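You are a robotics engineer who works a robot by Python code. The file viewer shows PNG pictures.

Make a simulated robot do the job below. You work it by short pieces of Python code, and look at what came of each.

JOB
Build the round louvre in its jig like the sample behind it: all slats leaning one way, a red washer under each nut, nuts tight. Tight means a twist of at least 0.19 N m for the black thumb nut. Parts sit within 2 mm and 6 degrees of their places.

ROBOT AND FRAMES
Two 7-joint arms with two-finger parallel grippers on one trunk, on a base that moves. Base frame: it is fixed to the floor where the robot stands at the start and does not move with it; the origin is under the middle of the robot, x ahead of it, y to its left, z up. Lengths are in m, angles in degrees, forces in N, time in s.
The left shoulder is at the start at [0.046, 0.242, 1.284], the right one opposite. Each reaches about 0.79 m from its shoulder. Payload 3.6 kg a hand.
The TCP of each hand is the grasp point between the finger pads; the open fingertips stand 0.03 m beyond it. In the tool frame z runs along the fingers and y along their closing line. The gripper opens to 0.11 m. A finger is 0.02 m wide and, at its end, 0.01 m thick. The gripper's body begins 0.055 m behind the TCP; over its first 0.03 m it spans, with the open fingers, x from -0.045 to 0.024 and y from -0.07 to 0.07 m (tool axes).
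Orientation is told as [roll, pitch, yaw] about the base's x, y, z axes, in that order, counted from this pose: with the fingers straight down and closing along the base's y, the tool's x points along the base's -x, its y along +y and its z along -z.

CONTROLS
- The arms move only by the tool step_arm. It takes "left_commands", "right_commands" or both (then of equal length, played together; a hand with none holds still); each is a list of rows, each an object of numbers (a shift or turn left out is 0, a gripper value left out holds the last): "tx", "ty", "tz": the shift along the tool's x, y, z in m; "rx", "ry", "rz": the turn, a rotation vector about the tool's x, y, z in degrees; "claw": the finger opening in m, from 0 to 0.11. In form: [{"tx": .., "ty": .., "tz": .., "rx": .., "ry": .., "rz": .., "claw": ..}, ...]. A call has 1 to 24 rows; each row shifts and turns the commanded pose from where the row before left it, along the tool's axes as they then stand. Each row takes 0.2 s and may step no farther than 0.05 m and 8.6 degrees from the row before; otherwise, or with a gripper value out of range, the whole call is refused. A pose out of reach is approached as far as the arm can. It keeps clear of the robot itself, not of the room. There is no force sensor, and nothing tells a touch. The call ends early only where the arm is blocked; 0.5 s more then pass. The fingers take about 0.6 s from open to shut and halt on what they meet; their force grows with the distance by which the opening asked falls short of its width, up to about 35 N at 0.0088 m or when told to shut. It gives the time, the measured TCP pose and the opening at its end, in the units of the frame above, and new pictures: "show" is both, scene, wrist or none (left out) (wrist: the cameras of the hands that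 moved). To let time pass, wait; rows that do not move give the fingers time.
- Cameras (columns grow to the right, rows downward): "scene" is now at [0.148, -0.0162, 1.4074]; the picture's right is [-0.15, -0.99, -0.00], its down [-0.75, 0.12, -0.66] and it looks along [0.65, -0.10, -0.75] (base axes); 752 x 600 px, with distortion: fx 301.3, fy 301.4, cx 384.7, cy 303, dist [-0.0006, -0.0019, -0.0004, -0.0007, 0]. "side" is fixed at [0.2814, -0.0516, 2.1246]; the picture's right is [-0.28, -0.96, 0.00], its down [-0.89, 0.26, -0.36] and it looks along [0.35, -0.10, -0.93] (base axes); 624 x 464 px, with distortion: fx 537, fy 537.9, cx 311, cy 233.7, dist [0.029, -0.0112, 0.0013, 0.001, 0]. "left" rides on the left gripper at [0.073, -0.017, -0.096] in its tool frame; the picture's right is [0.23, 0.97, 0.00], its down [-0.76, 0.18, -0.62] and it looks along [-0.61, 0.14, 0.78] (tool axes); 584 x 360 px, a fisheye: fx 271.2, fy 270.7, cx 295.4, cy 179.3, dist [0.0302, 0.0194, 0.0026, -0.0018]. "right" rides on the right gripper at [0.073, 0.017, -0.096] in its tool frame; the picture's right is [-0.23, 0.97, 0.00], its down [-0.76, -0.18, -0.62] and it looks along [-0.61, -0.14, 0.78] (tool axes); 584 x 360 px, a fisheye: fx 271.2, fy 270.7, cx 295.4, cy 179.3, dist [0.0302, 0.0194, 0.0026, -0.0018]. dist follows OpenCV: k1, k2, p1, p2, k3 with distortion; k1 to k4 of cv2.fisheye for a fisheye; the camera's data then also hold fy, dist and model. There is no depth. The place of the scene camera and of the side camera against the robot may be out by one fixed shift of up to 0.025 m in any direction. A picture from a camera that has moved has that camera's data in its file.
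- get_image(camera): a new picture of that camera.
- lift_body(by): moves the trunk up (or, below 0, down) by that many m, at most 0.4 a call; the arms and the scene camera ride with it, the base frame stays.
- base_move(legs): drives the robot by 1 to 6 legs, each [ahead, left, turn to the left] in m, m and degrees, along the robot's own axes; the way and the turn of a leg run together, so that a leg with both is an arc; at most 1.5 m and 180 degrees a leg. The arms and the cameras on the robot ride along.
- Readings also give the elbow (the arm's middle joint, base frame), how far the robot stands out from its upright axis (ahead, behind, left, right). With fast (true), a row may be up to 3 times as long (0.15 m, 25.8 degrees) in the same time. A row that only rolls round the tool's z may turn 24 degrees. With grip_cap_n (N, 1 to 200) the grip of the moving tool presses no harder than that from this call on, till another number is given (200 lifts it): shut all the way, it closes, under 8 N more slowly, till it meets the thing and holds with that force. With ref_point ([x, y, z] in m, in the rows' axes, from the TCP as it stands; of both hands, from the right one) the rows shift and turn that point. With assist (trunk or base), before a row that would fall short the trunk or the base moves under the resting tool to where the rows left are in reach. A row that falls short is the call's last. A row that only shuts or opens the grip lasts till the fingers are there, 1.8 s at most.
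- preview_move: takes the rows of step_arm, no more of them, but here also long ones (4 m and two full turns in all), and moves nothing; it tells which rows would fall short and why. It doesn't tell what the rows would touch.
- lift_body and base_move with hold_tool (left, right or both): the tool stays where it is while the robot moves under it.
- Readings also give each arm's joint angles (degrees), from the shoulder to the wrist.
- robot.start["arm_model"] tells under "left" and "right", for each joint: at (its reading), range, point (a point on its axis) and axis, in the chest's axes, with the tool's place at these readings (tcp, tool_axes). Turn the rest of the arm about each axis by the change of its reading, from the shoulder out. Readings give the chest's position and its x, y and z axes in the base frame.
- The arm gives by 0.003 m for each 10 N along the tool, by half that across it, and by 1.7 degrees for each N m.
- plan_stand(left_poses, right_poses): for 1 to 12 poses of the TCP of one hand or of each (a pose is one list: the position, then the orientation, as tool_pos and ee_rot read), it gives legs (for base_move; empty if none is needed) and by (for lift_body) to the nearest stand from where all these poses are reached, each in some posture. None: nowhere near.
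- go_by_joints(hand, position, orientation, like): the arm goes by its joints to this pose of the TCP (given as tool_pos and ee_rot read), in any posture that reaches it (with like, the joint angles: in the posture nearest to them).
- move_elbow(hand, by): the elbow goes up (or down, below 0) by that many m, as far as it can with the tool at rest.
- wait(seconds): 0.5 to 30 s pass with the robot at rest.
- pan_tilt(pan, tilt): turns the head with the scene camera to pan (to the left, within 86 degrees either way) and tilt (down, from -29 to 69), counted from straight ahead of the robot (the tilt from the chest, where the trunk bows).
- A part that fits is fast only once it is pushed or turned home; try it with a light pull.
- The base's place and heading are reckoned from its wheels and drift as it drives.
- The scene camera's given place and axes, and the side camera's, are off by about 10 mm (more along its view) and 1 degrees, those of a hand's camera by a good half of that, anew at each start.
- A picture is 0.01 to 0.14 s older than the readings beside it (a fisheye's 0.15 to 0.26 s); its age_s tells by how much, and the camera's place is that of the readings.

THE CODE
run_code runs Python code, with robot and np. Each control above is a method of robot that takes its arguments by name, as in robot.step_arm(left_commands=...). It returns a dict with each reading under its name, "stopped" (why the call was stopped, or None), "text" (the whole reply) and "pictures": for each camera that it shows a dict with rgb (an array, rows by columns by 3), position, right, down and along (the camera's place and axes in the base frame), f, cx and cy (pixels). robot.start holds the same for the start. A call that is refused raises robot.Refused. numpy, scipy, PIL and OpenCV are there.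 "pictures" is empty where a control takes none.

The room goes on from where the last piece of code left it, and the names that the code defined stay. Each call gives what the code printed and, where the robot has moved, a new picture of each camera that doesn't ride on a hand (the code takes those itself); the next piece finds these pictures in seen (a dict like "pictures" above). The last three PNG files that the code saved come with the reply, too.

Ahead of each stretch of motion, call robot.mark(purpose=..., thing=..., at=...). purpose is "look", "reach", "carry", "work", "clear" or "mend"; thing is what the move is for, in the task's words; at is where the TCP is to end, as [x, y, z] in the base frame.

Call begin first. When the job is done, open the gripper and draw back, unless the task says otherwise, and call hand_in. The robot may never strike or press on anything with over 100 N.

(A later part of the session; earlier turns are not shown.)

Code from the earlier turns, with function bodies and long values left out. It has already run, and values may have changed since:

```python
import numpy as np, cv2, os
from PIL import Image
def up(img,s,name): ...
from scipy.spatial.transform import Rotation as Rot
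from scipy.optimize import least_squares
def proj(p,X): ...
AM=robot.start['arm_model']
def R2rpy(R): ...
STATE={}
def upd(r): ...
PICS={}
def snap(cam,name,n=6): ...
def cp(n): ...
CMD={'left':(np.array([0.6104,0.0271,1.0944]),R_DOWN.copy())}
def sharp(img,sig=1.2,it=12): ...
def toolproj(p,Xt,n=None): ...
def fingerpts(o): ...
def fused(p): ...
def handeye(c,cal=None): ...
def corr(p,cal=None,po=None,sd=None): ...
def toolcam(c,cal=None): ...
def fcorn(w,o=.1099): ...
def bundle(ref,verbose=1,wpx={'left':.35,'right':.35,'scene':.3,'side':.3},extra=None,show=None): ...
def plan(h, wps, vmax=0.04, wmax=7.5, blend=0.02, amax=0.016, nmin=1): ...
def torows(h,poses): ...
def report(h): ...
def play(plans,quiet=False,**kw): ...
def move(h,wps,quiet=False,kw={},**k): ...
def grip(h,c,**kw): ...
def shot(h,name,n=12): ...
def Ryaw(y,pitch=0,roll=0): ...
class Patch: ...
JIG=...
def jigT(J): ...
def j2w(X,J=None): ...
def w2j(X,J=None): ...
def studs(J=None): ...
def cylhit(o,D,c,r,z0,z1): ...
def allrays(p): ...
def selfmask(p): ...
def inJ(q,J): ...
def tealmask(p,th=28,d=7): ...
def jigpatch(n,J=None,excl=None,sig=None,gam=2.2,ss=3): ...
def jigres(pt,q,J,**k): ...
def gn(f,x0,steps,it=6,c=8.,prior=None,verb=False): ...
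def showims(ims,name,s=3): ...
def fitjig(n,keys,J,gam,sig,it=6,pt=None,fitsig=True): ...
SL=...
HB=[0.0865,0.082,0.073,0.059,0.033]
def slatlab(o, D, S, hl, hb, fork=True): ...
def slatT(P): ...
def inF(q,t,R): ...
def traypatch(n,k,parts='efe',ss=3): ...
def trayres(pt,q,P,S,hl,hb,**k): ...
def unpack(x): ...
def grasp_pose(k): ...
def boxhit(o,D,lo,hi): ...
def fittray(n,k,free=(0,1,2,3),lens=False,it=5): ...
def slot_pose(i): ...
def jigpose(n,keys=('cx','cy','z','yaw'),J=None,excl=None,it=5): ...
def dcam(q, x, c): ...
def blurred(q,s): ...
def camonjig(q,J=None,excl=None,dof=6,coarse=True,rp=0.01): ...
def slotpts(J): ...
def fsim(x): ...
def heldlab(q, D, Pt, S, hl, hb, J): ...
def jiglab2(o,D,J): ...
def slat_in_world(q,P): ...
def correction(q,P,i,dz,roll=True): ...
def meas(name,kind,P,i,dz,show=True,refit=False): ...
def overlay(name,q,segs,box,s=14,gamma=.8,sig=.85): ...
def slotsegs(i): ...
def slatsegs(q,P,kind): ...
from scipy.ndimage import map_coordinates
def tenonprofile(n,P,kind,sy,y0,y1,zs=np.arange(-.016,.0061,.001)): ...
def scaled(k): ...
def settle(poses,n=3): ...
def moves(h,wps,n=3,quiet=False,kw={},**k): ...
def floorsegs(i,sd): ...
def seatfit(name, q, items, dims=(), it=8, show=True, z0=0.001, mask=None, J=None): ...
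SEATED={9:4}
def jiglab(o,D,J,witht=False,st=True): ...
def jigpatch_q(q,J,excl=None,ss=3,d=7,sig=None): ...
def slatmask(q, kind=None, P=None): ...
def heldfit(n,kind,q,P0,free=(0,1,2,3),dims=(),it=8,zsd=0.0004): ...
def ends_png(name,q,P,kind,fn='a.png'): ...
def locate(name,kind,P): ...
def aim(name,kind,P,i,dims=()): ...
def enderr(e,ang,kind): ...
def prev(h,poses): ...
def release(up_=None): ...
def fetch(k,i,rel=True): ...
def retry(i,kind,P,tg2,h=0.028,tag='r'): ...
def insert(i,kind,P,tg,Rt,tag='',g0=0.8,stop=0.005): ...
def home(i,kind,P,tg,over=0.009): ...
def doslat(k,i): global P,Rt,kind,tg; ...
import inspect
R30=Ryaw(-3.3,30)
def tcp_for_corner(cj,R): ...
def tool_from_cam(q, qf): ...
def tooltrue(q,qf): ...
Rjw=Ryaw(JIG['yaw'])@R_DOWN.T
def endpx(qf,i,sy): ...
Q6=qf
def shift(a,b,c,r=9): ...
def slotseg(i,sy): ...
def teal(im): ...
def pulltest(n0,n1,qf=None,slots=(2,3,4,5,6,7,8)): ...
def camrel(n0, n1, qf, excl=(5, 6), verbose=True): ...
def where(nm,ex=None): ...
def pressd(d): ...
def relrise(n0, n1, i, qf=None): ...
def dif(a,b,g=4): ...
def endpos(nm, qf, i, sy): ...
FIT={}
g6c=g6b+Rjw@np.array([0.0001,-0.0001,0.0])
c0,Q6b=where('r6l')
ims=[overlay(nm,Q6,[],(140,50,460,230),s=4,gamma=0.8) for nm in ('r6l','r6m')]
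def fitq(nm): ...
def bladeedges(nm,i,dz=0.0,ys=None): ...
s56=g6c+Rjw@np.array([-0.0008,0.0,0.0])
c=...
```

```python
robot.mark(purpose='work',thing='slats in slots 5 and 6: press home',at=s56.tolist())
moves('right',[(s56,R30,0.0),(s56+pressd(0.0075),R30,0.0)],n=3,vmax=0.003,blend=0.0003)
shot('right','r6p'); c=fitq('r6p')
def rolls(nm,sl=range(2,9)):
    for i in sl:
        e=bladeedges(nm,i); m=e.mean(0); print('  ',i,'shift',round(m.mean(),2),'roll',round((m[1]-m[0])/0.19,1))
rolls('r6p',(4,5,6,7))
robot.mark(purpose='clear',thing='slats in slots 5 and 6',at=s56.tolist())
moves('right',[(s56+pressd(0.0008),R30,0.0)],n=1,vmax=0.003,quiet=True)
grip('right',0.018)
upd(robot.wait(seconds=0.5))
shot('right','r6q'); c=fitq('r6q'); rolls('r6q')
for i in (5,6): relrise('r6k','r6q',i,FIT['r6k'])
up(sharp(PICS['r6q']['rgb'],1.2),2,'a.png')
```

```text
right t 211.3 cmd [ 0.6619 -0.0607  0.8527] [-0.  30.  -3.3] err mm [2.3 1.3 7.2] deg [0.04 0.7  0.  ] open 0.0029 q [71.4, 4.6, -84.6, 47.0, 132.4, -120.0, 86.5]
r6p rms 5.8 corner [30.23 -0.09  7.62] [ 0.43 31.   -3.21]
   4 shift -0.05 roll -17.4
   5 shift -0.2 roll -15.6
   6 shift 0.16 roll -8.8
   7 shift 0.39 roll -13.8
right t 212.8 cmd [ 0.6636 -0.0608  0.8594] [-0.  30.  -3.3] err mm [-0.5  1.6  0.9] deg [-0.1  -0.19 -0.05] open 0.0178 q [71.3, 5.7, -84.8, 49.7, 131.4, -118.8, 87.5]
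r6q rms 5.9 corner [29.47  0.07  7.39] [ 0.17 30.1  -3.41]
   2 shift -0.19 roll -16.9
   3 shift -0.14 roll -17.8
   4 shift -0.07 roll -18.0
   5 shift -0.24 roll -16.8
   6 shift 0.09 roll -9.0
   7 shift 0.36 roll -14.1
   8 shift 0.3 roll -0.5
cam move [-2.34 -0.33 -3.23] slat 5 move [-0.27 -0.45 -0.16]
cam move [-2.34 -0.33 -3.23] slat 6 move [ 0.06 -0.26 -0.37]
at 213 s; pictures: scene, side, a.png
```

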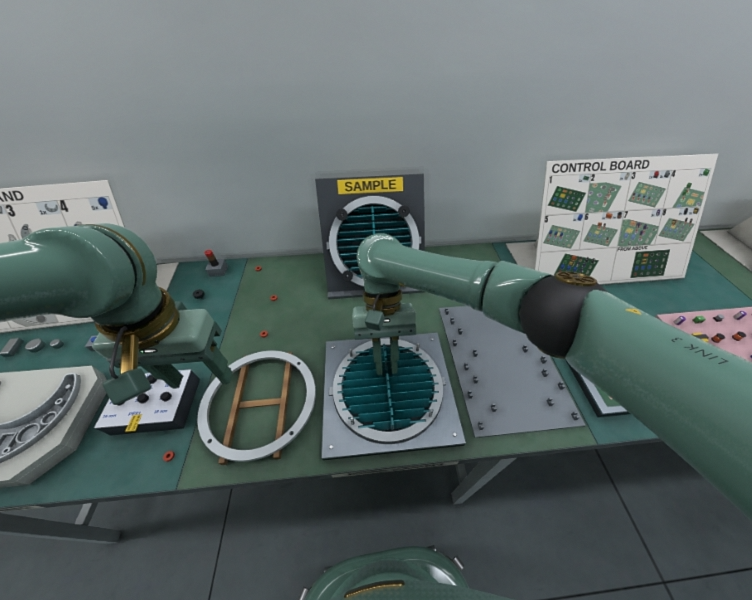

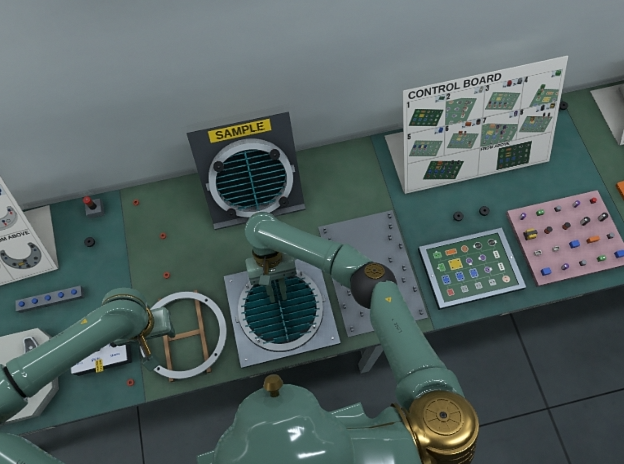

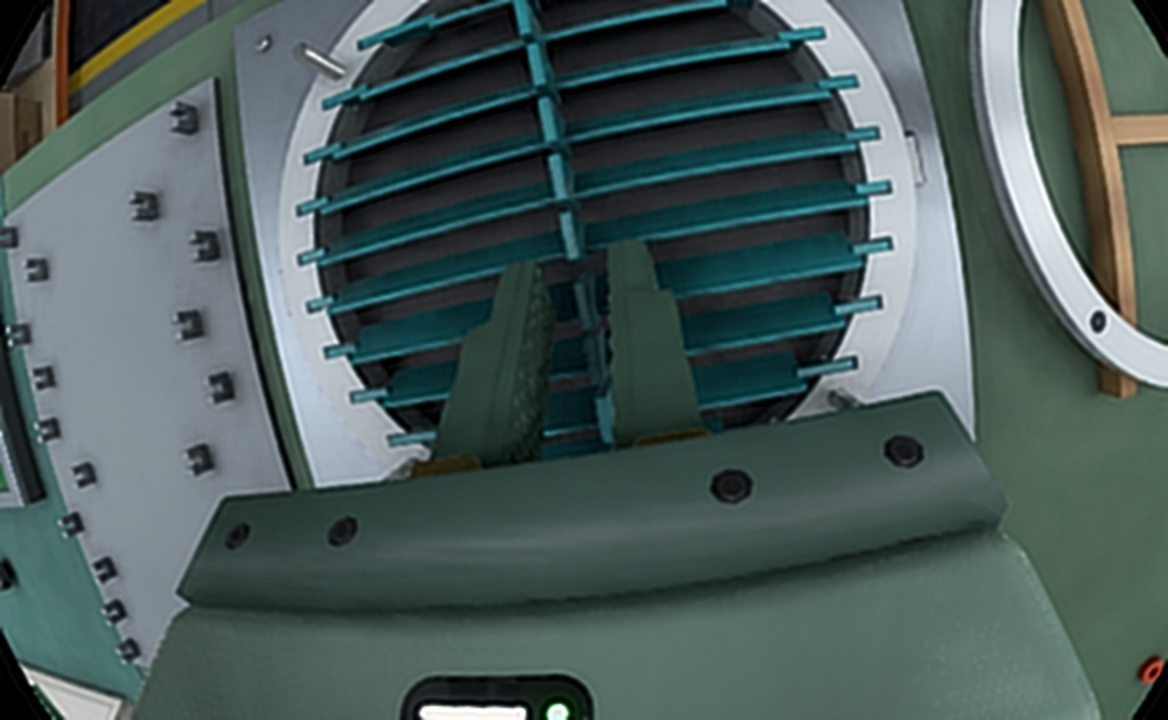

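```python
def finsegs(sl):
    segs=[]
    for i in sl:
        xi=(i-4.5)*JIG['pitch']
        a=np.array([[xi-.007,-.0015,.014],[xi+.007,-.0015,.014],[xi+.007,.0015,.014],[xi-.007,.0015,.014],[xi-.007,-.0015,.014]])
        segs.append((np.array([j2w(x) for x in a]),(255,255,0) if i==6 else (255,0,0)))
    return segs
a=overlay('r6q',FIT['r6q'],finsegs(range(10)),(245,0,325,230),s=6,gamma=0.6)
b=overlay('r5f',FIT['r5f'],finsegs(range(10)),(245,0,325,230),s=6,gamma=0.6)
c_=overlay('r6a',FIT['r6a'],finsegs(range(10)),(245,0,325,230),s=6,gamma=0.6)
Image.fromarray(np.hstack([a,b,c_])).save('a.png')
def finprof(nm,x0,x1,y=0.0):
    qf=FIT[nm]; im=PICS[nm]['rgb'].astype(float)[...,1]
    xs=np.arange(x0,x1,0.1)*1e-3
    o=0
    for yy in (y-0.0005,y,y+0.0005):
        u=proj(qf,np.array([j2w(np.array([x,yy,0.014])) for x in xs])); o=o+map_coordinates(im,[u[:,1],u[:,0]],order=3)/3
    return xs*1000,o
xs,o=finprof('r6q',10,55)
print([(round(x,1),int(v)) for x,v in zip(xs[::5],o[::5])])
```

```text
[(np.float64(10.0), 114), (np.float64(10.5), 112), (np.float64(11.0), 111), (np.float64(11.5), 111), (np.float64(12.0), 111), (np.float64(12.5), 111), (np.float64(13.0), 112), (np.float64(13.5), 109), (np.float64(14.0), 97), (np.float64(14.5), 75), (np.float64(15.0), 52), (np.float64(15.5), 35), (np.float64(16.0), 28), (np.float64(16.5), 25), (np.float64(17.0), 25), (np.float64(17.5), 25), (np.float64(18.0), 25), (np.float64(18.5), 26), (np.float64(19.0), 28), (np.float64(19.5), 31), (np.float64(20.0), 34), (np.float64(20.5), 39), (np.float64(21.0), 46), (np.float64(21.5), 54), (np.float64(22.0), 60), (np.float64(22.5), 61), (np.float64(23.0), 60), (np.float64(23.5), 59), (np.float64(24.0), 58), (np.float64(24.5), 58), (np.float64(25.0), 57), (np.float64(25.5), 57), (np.float64(26.0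), 57), (np.float64(26.5), 56), (np.float64(27.0), 55), (np.float64(27.5), 55), (np.float64(28.0), 56), (np.float64(28.5), 56), (np.float64(29.0), 55), (np.float64(29.5), 55), (np.float64(30.0), 55), (np.float64(30.5), 55), (np.float64(31.0), 54), (np.float64(31.5), 53), (np.float64(32.0), 54), (np.float64(32.5), 54), (np.float64(33.0), 52), (np.float64(33.5), 48), (np.float64(34.0), 41), (np.float64(34.5), 33), (np.float64(35.0), 29), (np.float64(35.5), 29), (np.float64(36.0), 32), (np.float64(36.5), 36), (np.float64(37.0), 41), (np.float64(37.5), 44), (np.float64(38.0), 45), (np.float64(38.5), 45), (np.float64(39.0), 44), (np.float64(39.5), 43), (np.float64(40.0), 42), (np.float64(40.5), 41), (np.float64(41.0), 41), (np.float64(41.5), 41), (np.float64(42.0), 41), (np.float64(42.5), 41), (np.float64(43.0), 40), (np.float64(43.5), 39), (np.float64(44.0), 40), (np.float64(44.5), 42), (np.float64(45.0), 42), (np.float64(45.5), 43), (np.float64(46.0), 43), (np.float64(46.5), 44), (np.float64(47.0), 45), (np.float64(47.5), 45), (np.float64(48.0), 46), (np.float64(48.5), 44), (np.float64(49.0), 43), (np.float64(49.5), 41), (np.float64(50.0), 36), (np.float64(50.5), 31), (np.float64(51.0), 31), (np.float64(51.5), 31), (np.float64(52.0), 33), (np.float64(52.5), 38), (np.float64(53.0), 49), (np.float64(53.5), 63), (np.float64(54.0), 73), (np.float64(54.5), 78)]
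at 213 s; pictures: a.png
```

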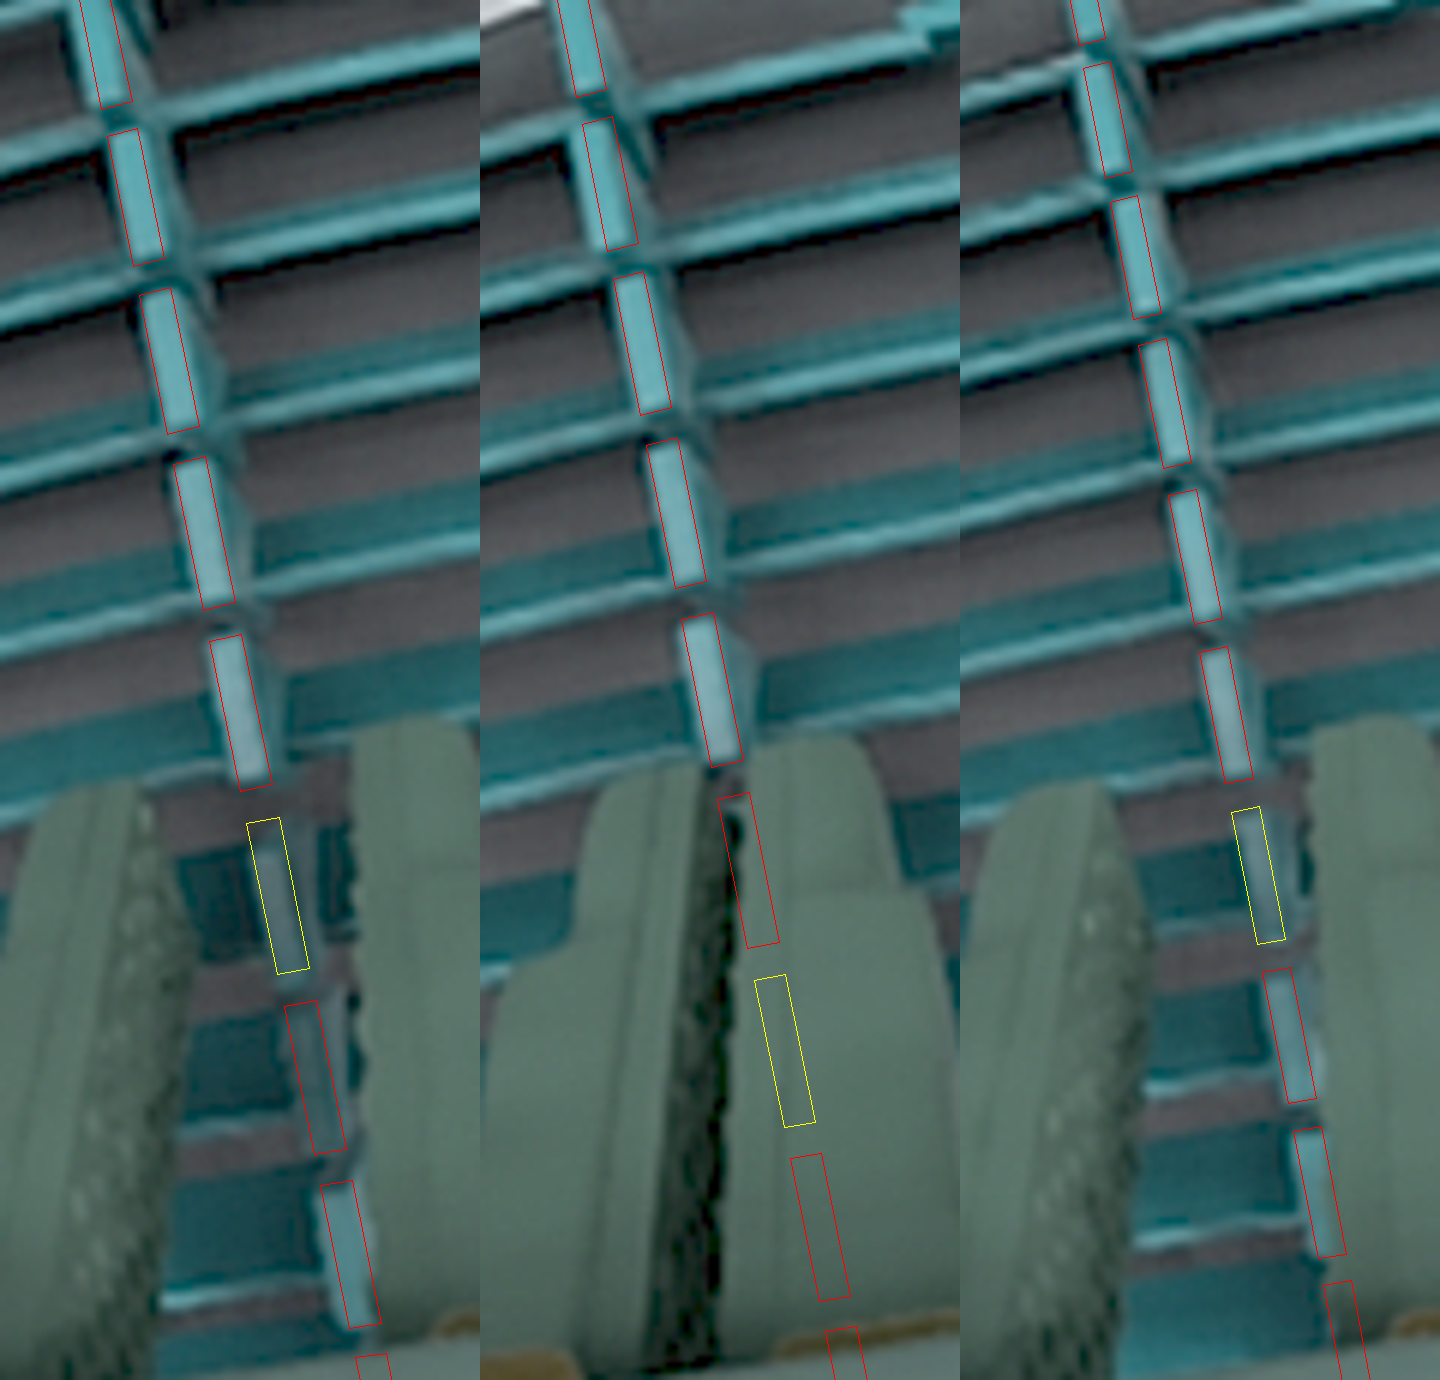

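```python
R33=Ryaw(-3.3,33)
cur=CMD['right'][0]+R30@np.array([-0.01,0,0.03])   # commanded corner; it measured (29.47,0.07,7.39)
cn=cur+Rjw@np.array([0.0012,0.0001,0.0028])
g=cn-R33@np.array([-0.01,0,0.03])
robot.mark(purpose='mend',thing='rolled slat in slot 6',at=g.tolist())
moves('right',[(g,R33,0.018)],n=4,quiet=True)
shot('right','r6r'); c=fitq('r6r')
if c[0]+1.6*c[2]>45.8 and c[0]+(14-c[2])*0.65<34.6:
    grip('right',0.0); shot('right','r6s'); c=fitq('r6s'); rolls('r6s',(5,6,7))
```

```text
r6r rms 5.7 corner [30.78  0.48 10.16] [ 0.53 33.23 -3.18]
right t 215.2 cmd [ 0.6664 -0.0608  0.8619] [ 0.  33.  -3.3] err mm [0.3 1.6 0.9] deg [ 0.25 -0.11 -0.16] open 0.0029 q [71.7, 2.8, -84.4, 42.5, 135.5, -122.9, 85.8]
r6s rms 5.6 corner [31.06  0.51 10.7 ] [ 0.55 33.26 -3.12]
   5 shift -0.25 roll -16.2
   6 shift 0.01 roll -9.7
   7 shift 0.27 roll -14.8
at 215 s; pictures: scene, side
```

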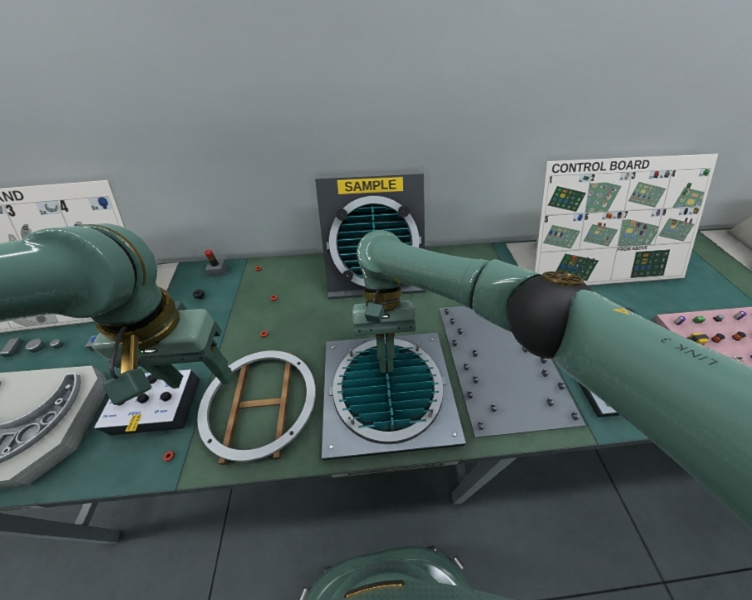

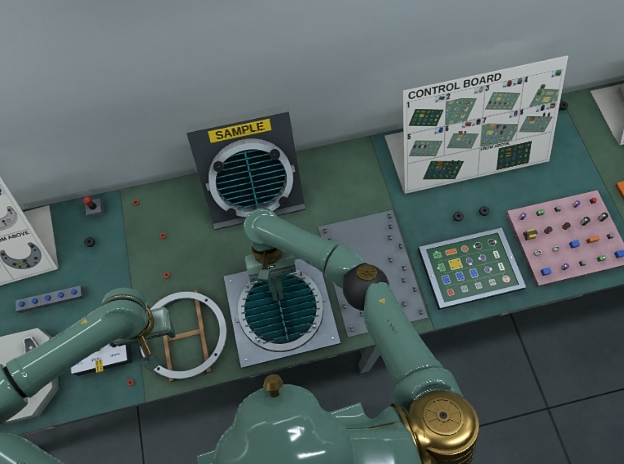

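```python
piv=cn+Rjw@np.array([25.5-31.06,0,-5-10.7])*1e-3
def rotpose(a,dz=0):
    dR=Ryaw(-3.3,33+a)@R33.T
    return piv+dR@(g-piv)+pressd(dz), Ryaw(-3.3,33+a), 0.0
robot.mark(purpose='mend',thing='rolled slat in slot 6',at=rotpose(-5.4)[0].tolist())
play({'right':[rotpose(-1.8),rotpose(-3.6),rotpose(-5.4,0.0005),rotpose(-5.4,0.003)]+[rotpose(-5.4,0.004)]*4})
shot('right','r6t'); c=fitq('r6t'); rolls('r6t',(4,5,6,7))
```

```text
right t 216.9 cmd [ 0.661  -0.0605  0.8589] [ 0.  27.6 -3.3] err mm [1.1 1.4 4.7] deg [ 0.09 -0.01 -0.15] open 0.0029 q [71.5, 7.6, -84.8, 54.2, 129.3, -116.7, 88.9]
r6t rms 5.6 corner [29.44  0.29 10.58] [ 0.68 27.98 -3.34]
   4 shift -0.01 roll -17.5
   5 shift -0.16 roll -16.5
   6 shift -0.11 roll -14.3
   7 shift 0.52 roll -13.0
at 217 s; pictures: scene, side
```

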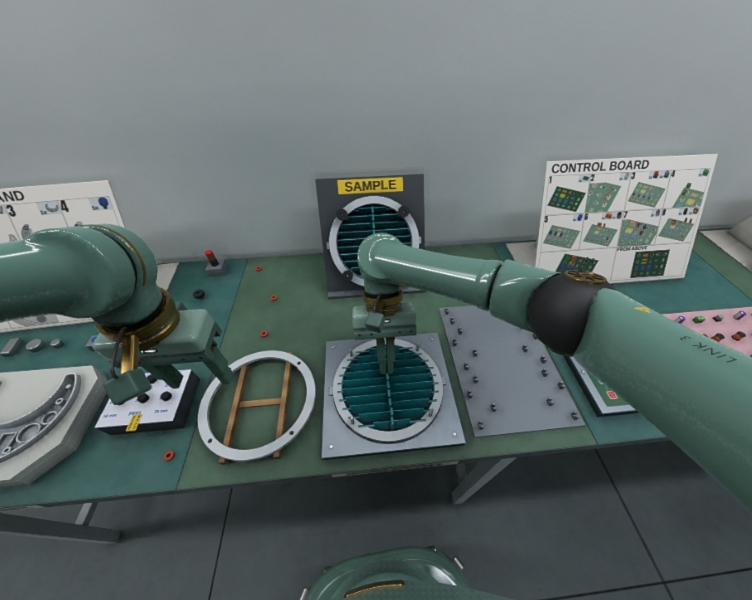

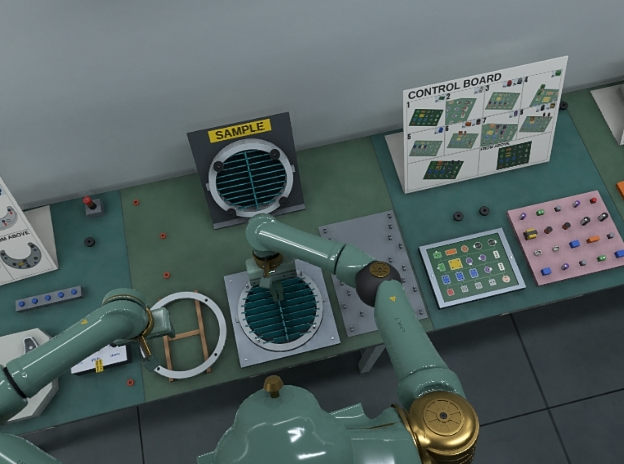

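```python
robot.mark(purpose='clear',thing='slat in slot 6',at=rotpose(-5.4)[0].tolist())
play({'right':[rotpose(-5.4,0.0008)]*2},quiet=True)
grip('right',0.018)
shot('right','r6u'); c=fitq('r6u'); rolls('r6u')
Image.fromarray(overlay('r6u',FIT['r6u'],finsegs(range(10)),(245,0,325,230),s=5,gamma=0.6)).save('b.png')
up(sharp(PICS['r6u']['rgb'],1.2),2,'a.png')
shot('left','Lt0'); up(sharp(PICS['Lt0']['rgb'],1.2),2,'c.png')
```

```text
right t 218.1 cmd [ 0.6618 -0.0605  0.8621] [ 0.  27.6 -3.3] err mm [-1.8  1.2  0.5] deg [ 0.18 -0.01 -0.19] open 0.018 q [71.4, 8.0, -84.8, 55.1, 129.0, -116.4, 89.2]
r6u rms 5.7 corner [29.52 -0.16  9.03] [ 0.45 27.88 -3.47]
   2 shift -0.14 roll -17.0
   3 shift -0.07 roll -17.7
   4 shift 0.03 roll -17.6
   5 shift -0.14 roll -16.7
   6 shift -0.12 roll -15.7
   7 shift 0.52 roll -12.9
   8 shift 0.1 roll -4.8
at 218 s; pictures: scene, side, b.png, a.png, c.png
```

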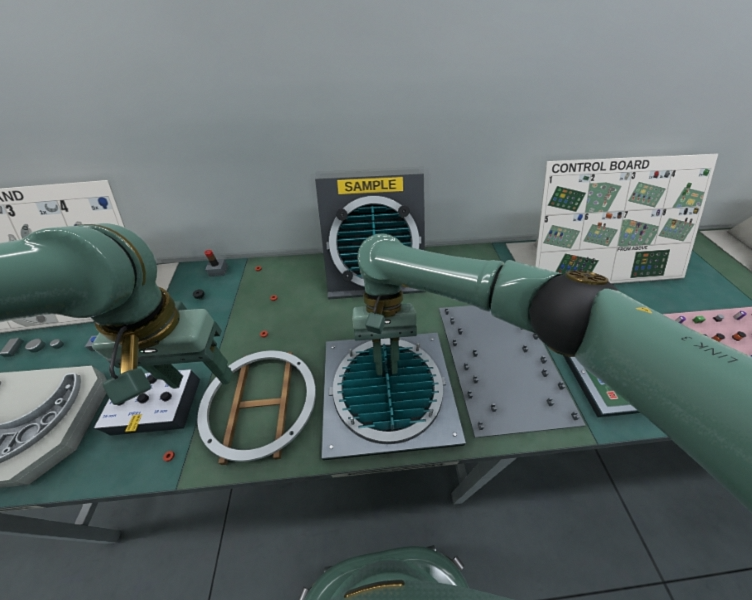

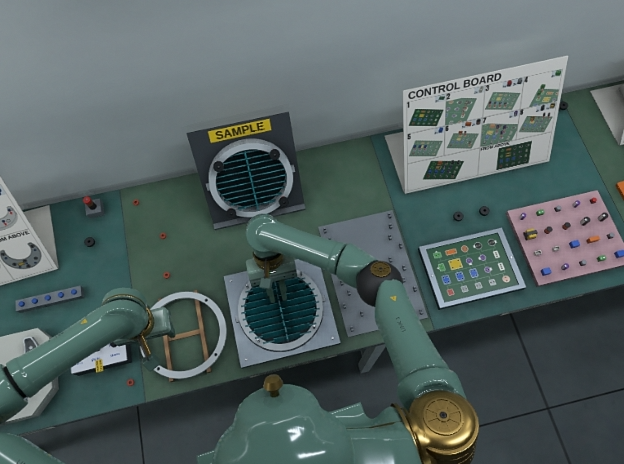

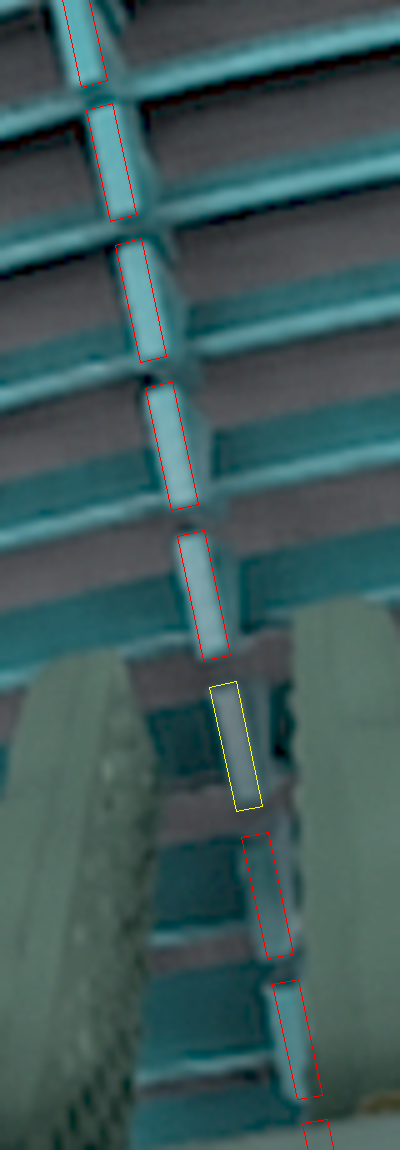

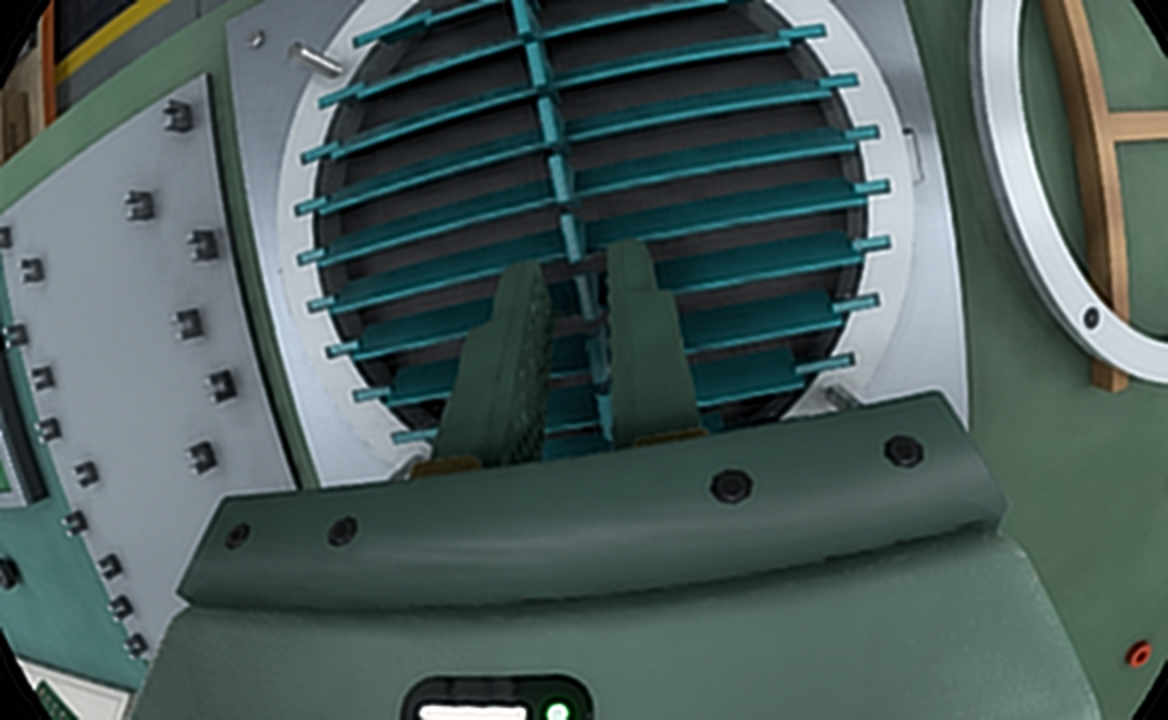

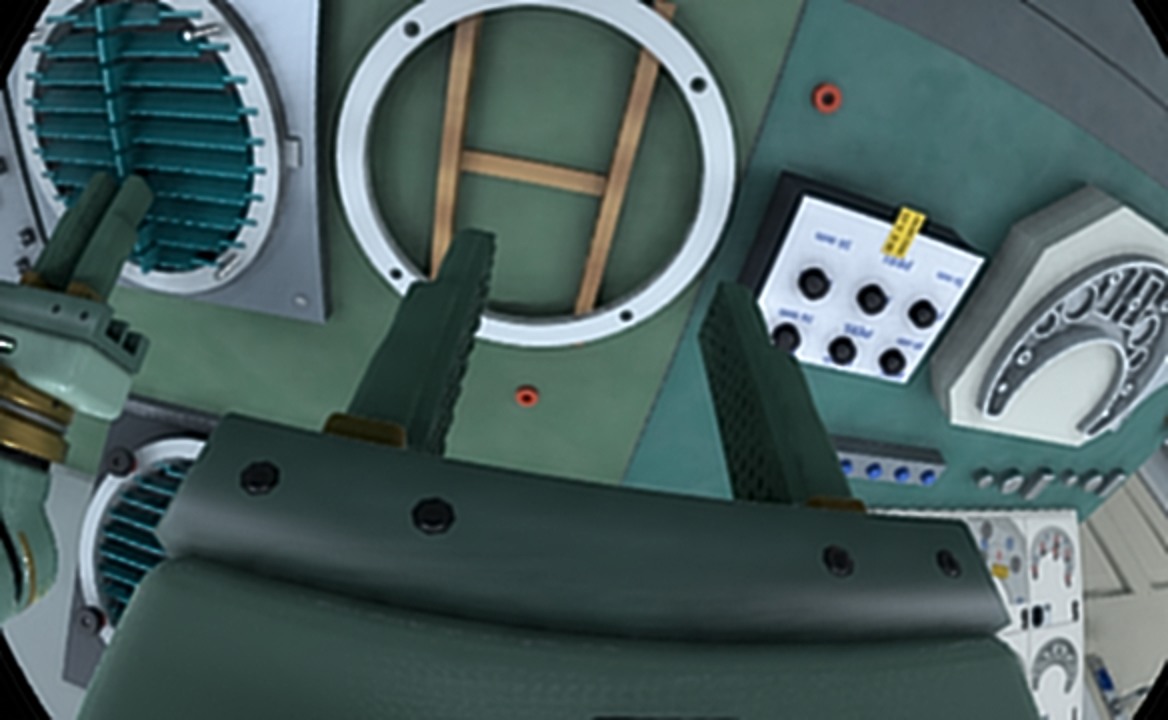

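```python
a=overlay('r6a',FIT['r6a'],[],(460,0,584,200),s=6,gamma=0.8)
b=overlay('Lt0',cp('Lt0'),[],(160,0,380,200),s=6,gamma=0.8)
Image.fromarray(np.hstack([a,b])).save('a.png')
snap('scene','Ct0'); snap('side','St0')
a=overlay('Ct0',cp('Ct0'),[],(310,170,440,300),s=7,gamma=0.7)
b=overlay('St0',cp('St0'),[],(185,105,315,235),s=7,gamma=0.7)
Image.fromarray(np.hstack([a,b])).save('b.png')
print([n for n in PICS if PICS[n]['cam']!='right'])
print(STATE["left joints allow a turn about the tool's z of"], STATE["right joints allow a turn about the tool's z of"], AM['left']['range'], AM['right']['range'])
```

```text
['L0', 'S0', 'C0', 'L1', 'C1', 'S1', 'L2', 'C2', 'L3', 'L4', 'C3', 'Lt0', 'Ct0', 'St0']
[270.0, -90.0] [100.0, -280.0] [[-66.0, 170.0], [-23.0, 147.0], [-147.0, 147.0], [2.0, 144.0], [-164.0, 164.0], [-164.0, 164.0], [-172.0, 172.0]] [[-66.0, 170.0], [-23.0, 147.0], [-147.0, 147.0], [2.0, 144.0], [-164.0, 164.0], [-164.0, 164.0], [-172.0, 172.0]]
at 218 s; pictures: b.png
```

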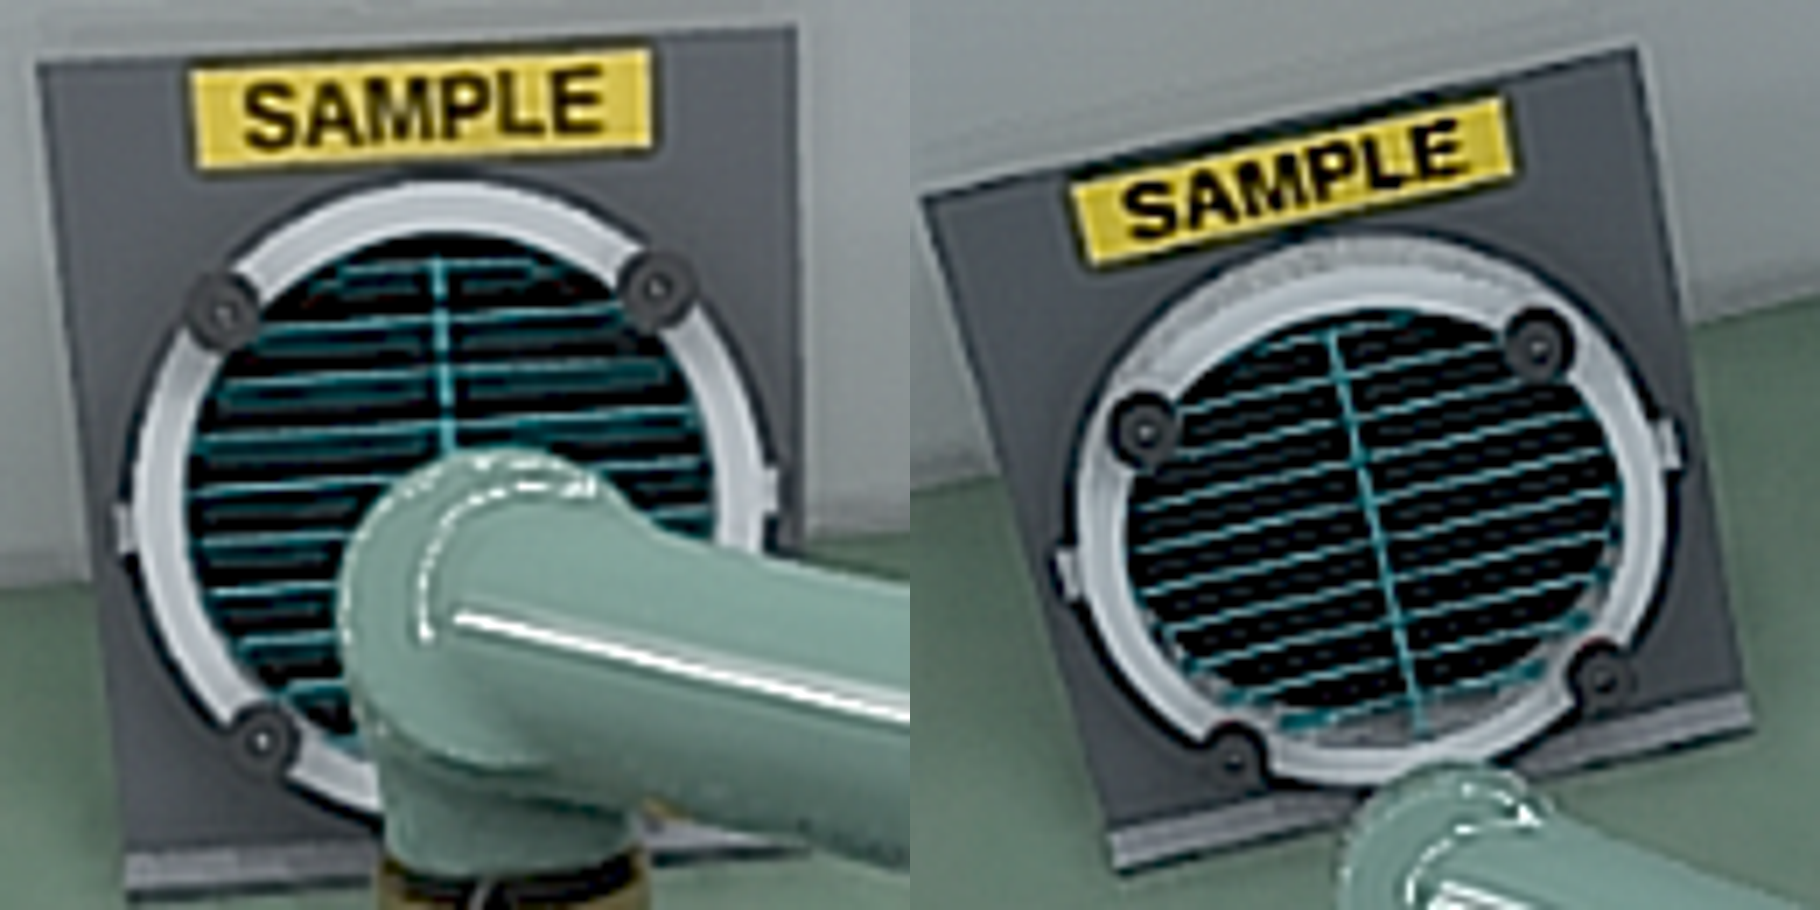

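```python
a=overlay('r6a',FIT['r6a'],[],(460,0,584,200),s=4,gamma=0.8)
b=overlay('Lt0',cp('Lt0'),[],(160,0,380,200),s=4,gamma=0.8)
Image.fromarray(np.hstack([a,b])).save('a.png')
for n in ('L1','L2','L3','L4'): print(n,PICS[n]['tcp'],R2rpy(PICS[n]['R']))
up(sharp(PICS['L3']['rgb'],1.2),2,'b.png')
```

```text
L1 [0.6117 0.0271 1.0947] [ 0.1  0.1 -0. ]
L2 [0.6082 0.2217 0.9896] [ 0.1  0.  -3.4]
L3 [0.6099 0.221  0.9913] [ 0.1  0.1 -3.4]
L4 [0.61   0.221  0.9914] [ 0.1  0.1 -3.4]
at 218 s; pictures: a.png, b.png
```

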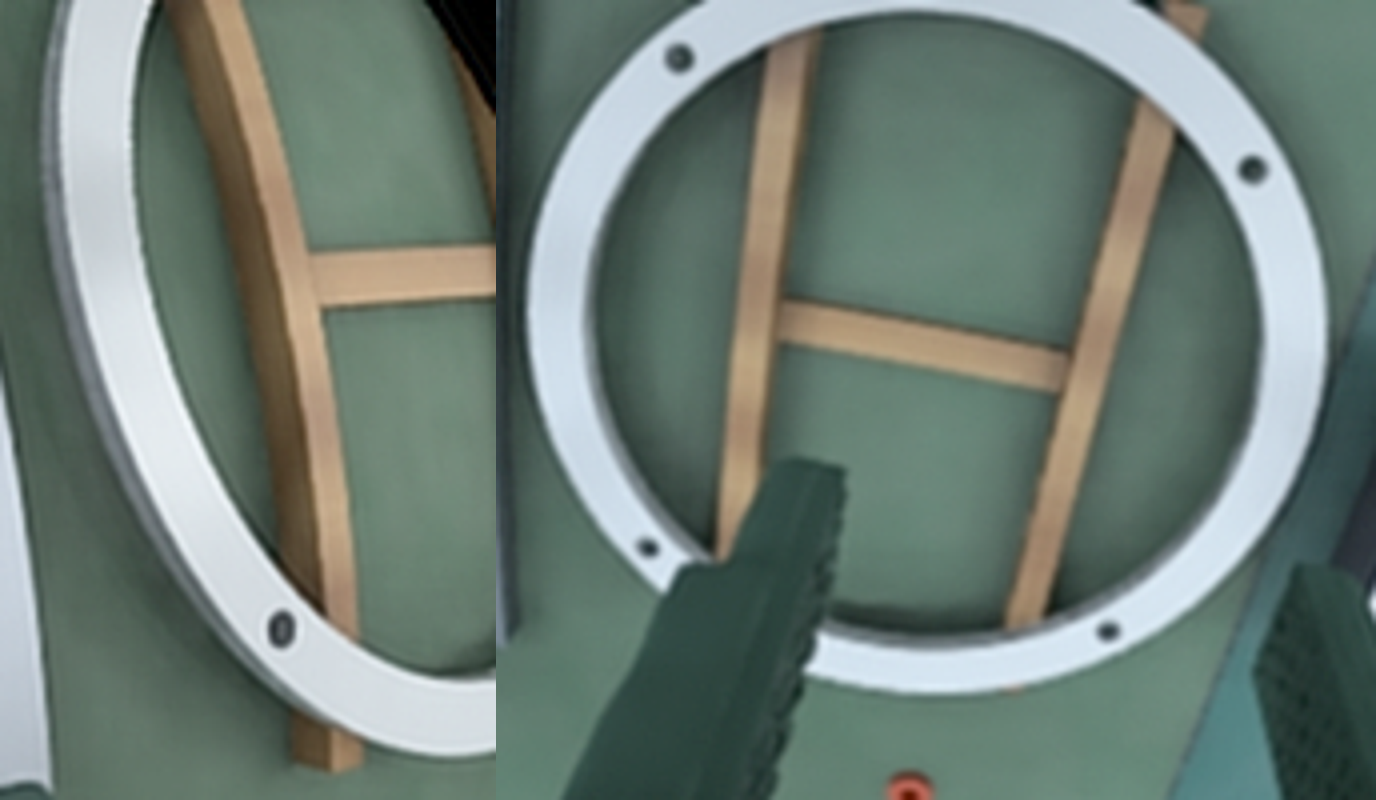

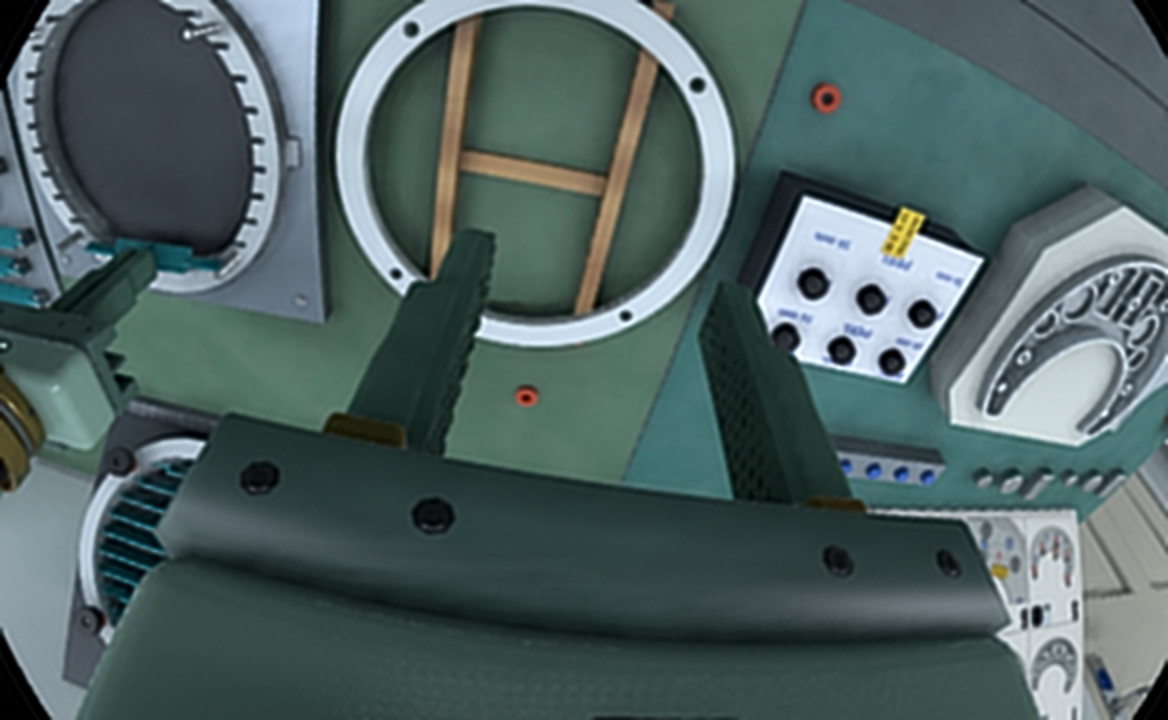

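```python
def lin(img): return ((np.asarray(img,np.float64)/255)**2.2)
RD=dict(Ri=0.090,Ro=0.106,t=0.006,Rh=0.0981,rh=0.0035)
def ringmodel(D,nc=160,nh=14):
    # points (ring frame, top face z=0), direction toward the bright side, group id
    P=[];N=[];G=[]
    a=np.linspace(0,2*np.pi,nc,endpoint=False); e=np.c_[np.cos(a),np.sin(a),0*a]
    P+= [e*D['Ro'],e*D['Ri']]; N+=[-e,e]; G+=[np.zeros(nc),np.ones(nc)]
    b=np.linspace(0,2*np.pi,nh,endpoint=False); f=np.c_[np.cos(b),np.sin(b),0*b]
    for k in range(4):
        an=np.radians(45+90*k); P.append(D['Rh']*np.array([np.cos(an),np.sin(an),0])+f*D['rh']); N.append(f); G.append(np.full(nh,2+k))
    return np.vstack(P),np.vstack(N),np.concatenate(G).astype(int)
def findedges(L,q,Pw,Nw,rng=3.0,minc=0.06,mask=None,sign=1):
    u=proj(q,Pw); 
    # image normal: perpendicular to the projected tangent
    Tw=np.cross(Nw,np.array([0,0,1.0])); tt=proj(q,Pw+Tw*1e-4)-u; tt/=np.linalg.norm(tt,axis=1)[:,None]
    n=np.c_[-tt[:,1],tt[:,0]]; d=proj(q,Pw+Nw*1e-4)-u; n*=np.sign((n*d).sum(1))[:,None]
    s=np.arange(-rng-1.5,rng+1.51,0.25)
    X=u[:,None,:]+s[None,:,None]*n[:,None,:]
    V=map_coordinates(L,[X[...,1],X[...,0]],order=3,mode='nearest')
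    g=sign*np.gradient(V,s,axis=1); inr=np.abs(s)<=rng
    k=np.argmax(np.where(inr,g,-9),1); gm=g[np.arange(len(u)),k]
    w=np.clip(g-0.5*gm[:,None],0,None)*(np.abs(s[None]-s[k][:,None])<=1.5)
    off=(w@s)/np.maximum(w.sum(1),1e-9)
    H,W=L.shape
    ok=(gm>minc)&(u[:,0]>3)&(u[:,0]<W-4)&(u[:,1]>3)&(u[:,1]<H-4)&(np.abs(s[k])<rng-0.01)&((Pw-q['position'])@q['along']>0)
    if mask is not None:
        ui=np.clip(np.round(u).astype(int),0,[W-1,H-1]); ok&=~mask[ui[:,1],ui[:,0]]
    return u+off[:,None]*n,n,ok
def ringfit(views,c,R,D,free=('x','y','z','yaw'),dims=(),its=(5,3,2,1.5),verbose=True,minc=0.05):
    # views: list of (img,q,mask)
    Ls=[lin(v[0]).mean(2) for v in views]
    names=['x','y','z','rx','ry','yaw']; idx=[names.index(f) for f in free]
    D=dict(D); c=np.array(c,float)
    def unpack(v):
        w=np.zeros(6); w[idx]=v[:len(idx)]*1e-3
        D2=dict(D)
        for j,k in enumerate(dims): D2[k]=D[k]+v[len(idx)+j]*1e-3
        return c+w[:3],Rot.from_rotvec(w[3:]).as_matrix()@R,D2
    for rng in its:
        P,N,G=ringmodel(D); E=[findedges(L,v[1],P@R.T+c,N@R.T,rng if True else 2,minc,v[2]) for L,v in zip(Ls,views)]
        def f(v):
            c2,R2_,D2=unpack(v); P2=ringmodel(D2)[0]@R2_.T+c2
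            return np.concatenate([((proj(vw[1],P2[ok])-uo[ok])*n[ok]).sum(1) for vw,(uo,n,ok) in zip(views,E)])
        r=least_squares(f,np.zeros(len(idx)+len(dims))+1e-3,loss='cauchy',f_scale=0.3)
        c,R,D=unpack(r.x)
    if verbose:
        print('n',[int(e[2].sum()) for e in E],'holes',[[int(e[2][G==2+k].sum()) for k in range(4)] for e in E],'med',round(np.median(np.abs(r.fun)),3),'c',np.round(c,4),'rpy',np.round(Rot.from_matrix(R).as_euler('xyz',degrees=True),2),{k:round(D[k]*1000,2) for k in dims})
    return c,R,D
Rz=lambda a: Rot.from_euler('z',a,degrees=True).as_matrix()
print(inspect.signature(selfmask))
qL=cp('Lt0')
for nm in ('r6u','r5f','r6q'): pass
c0=np.array([0.638,0.188,0.820])
cL,RL,DL=ringfit([(PICS['Lt0']['rgb'],qL,None)],c0,Rz(-3.4),RD,free=('x','y','z','yaw'),dims=('Ri','rh','Rh'))
vs=[(PICS[n]['rgb'],FIT[n],None) for n in ('r6a','r6u','r5f','r6m')]
cR,RR_,DR=ringfit(vs,c0,Rz(-3.4),RD,free=('x','y','z','yaw'),dims=('Ri','rh'))
cB,RB,DB=ringfit(vs+[(PICS['Lt0']['rgb'],qL,None)],c0,Rz(-3.4),RD,free=('x','y','z','yaw'),dims=('Ri','rh','Ro','Rh'))
```

```text
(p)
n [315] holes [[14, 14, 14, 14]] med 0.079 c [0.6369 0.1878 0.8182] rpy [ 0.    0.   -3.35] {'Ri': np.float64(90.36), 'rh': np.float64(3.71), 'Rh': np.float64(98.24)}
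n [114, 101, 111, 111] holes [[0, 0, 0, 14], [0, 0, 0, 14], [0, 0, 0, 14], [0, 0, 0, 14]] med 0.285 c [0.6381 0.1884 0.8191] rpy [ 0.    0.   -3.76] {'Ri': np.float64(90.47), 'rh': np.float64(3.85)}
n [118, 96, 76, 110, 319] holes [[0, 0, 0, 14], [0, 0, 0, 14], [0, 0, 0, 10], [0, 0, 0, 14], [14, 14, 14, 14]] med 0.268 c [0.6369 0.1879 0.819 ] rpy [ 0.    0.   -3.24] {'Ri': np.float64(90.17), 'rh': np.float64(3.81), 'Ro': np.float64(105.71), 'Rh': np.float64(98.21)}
at 218 s; pictures: none, as the robot has not moved
```

```python
def wallprof(nm,q,c,rad,angs):
    im=PICS[nm]['rgb'].astype(float); zs=np.arange(3,-13,-0.5)
    o=[]
    for a in np.radians(angs):
        P=np.array([c+[rad*np.cos(a),rad*np.sin(a),z*1e-3] for z in zs]); u=proj(q,P)
        o.append([map_coordinates(im[...,k],[u[:,1],u[:,0]],order=3) for k in range(3)])
    o=np.mean(o,0)
    print(nm); print(' '.join('%g:%d/%d'%(z,o[2][i],o[1][i]-o[2][i]) for i,z in enumerate(zs)))
wallprof('r6u',FIT['r6u'],cR,0.1058,np.arange(-110,-70,2))
wallprof('r6a',FIT['r6a'],cR,0.1058,np.arange(-110,-70,2))
wallprof('Lt0',qL,cL,0.0902,np.arange(-15,15,2))
wallprof('Lt0',qL,cL,0.0902,np.arange(-90,-60,2))
print(HB, selfmask(PICS['Lt0']).shape)
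```

```text
r6u
3:220/-5 2.5:220/-5 2:220/-5 1.5:219/-5 1:215/-5 0.5:207/-5 0:193/-5 -0.5:174/-5 -1:153/-5 -1.5:133/-5 -2:118/-5 -2.5:109/-5 -3:105/-4 -3.5:103/-4 -4:103/-4 -4.5:103/-4 -5:102/-4 -5.5:102/-3 -6:101/-3 -6.5:99/-2 -7:95/-2 -7.5:89/0 -8:81/0 -8.5:73/1 -9:66/3 -9.5:61/4 -10:58/5 -10.5:56/5 -11:56/6 -11.5:56/6 -12:56/7 -12.5:57/7
r6a
3:219/-5 2.5:218/-5 2:216/-5 1.5:210/-5 1:202/-5 0.5:189/-5 0:172/-5 -0.5:155/-5 -1:138/-5 -1.5:124/-5 -2:114/-4 -2.5:108/-4 -3:105/-4 -3.5:105/-4 -4:104/-4 -4.5:104/-4 -5:103/-3 -5.5:101/-3 -6:98/-2 -6.5:94/-1 -7:89/0 -7.5:82/0 -8:75/1 -8.5:69/2 -9:64/3 -9.5:60/4 -10:57/5 -10.5:56/6 -11:56/6 -11.5:56/7 -12:56/7 -12.5:57/7
Lt0
3:211/-11 2.5:207/-11 2:202/-10 1.5:196/-10 1:188/-9 0.5:179/-9 0:170/-8 -0.5:160/-8 -1:149/-7 -1.5:139/-6 -2:130/-6 -2.5:121/-5 -3:113/-4 -3.5:107/-4 -4:101/-3 -4.5:96/-2 -5:91/-2 -5.5:87/-1 -6:83/-1 -6.5:78/0 -7:74/0 -7.5:69/0 -8:64/0 -8.5:60/1 -9:55/1 -9.5:51/1 -10:47/2 -10.5:44/2 -11:41/3 -11.5:39/3 -12:38/3 -12.5:37/3
Lt0
3:213/-12 2.5:208/-12 2:203/-11 1.5:196/-11 1:190/-10 0.5:182/-10 0:175/-9 -0.5:167/-9 -1:159/-8 -1.5:152/-7 -2:145/-7 -2.5:139/-6 -3:133/-6 -3.5:127/-5 -4:122/-4 -4.5:117/-4 -5:112/-3 -5.5:107/-3 -6:102/-2 -6.5:97/-1 -7:91/-1 -7.5:86/0 -8:81/0 -8.5:75/0 -9:70/1 -9.5:65/1 -10:61/2 -10.5:58/2 -11:55/3 -11.5:52/3 -12:50/3 -12.5:49/4
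[0.0877, np.float64(0.08368145056104306), np.float64(0.0739828888914299), np.float64(0.05986679743913376), np.float64(0.03392015467889397)] (360, 584)
at 218 s; pictures: none, as the robot has not moved
```

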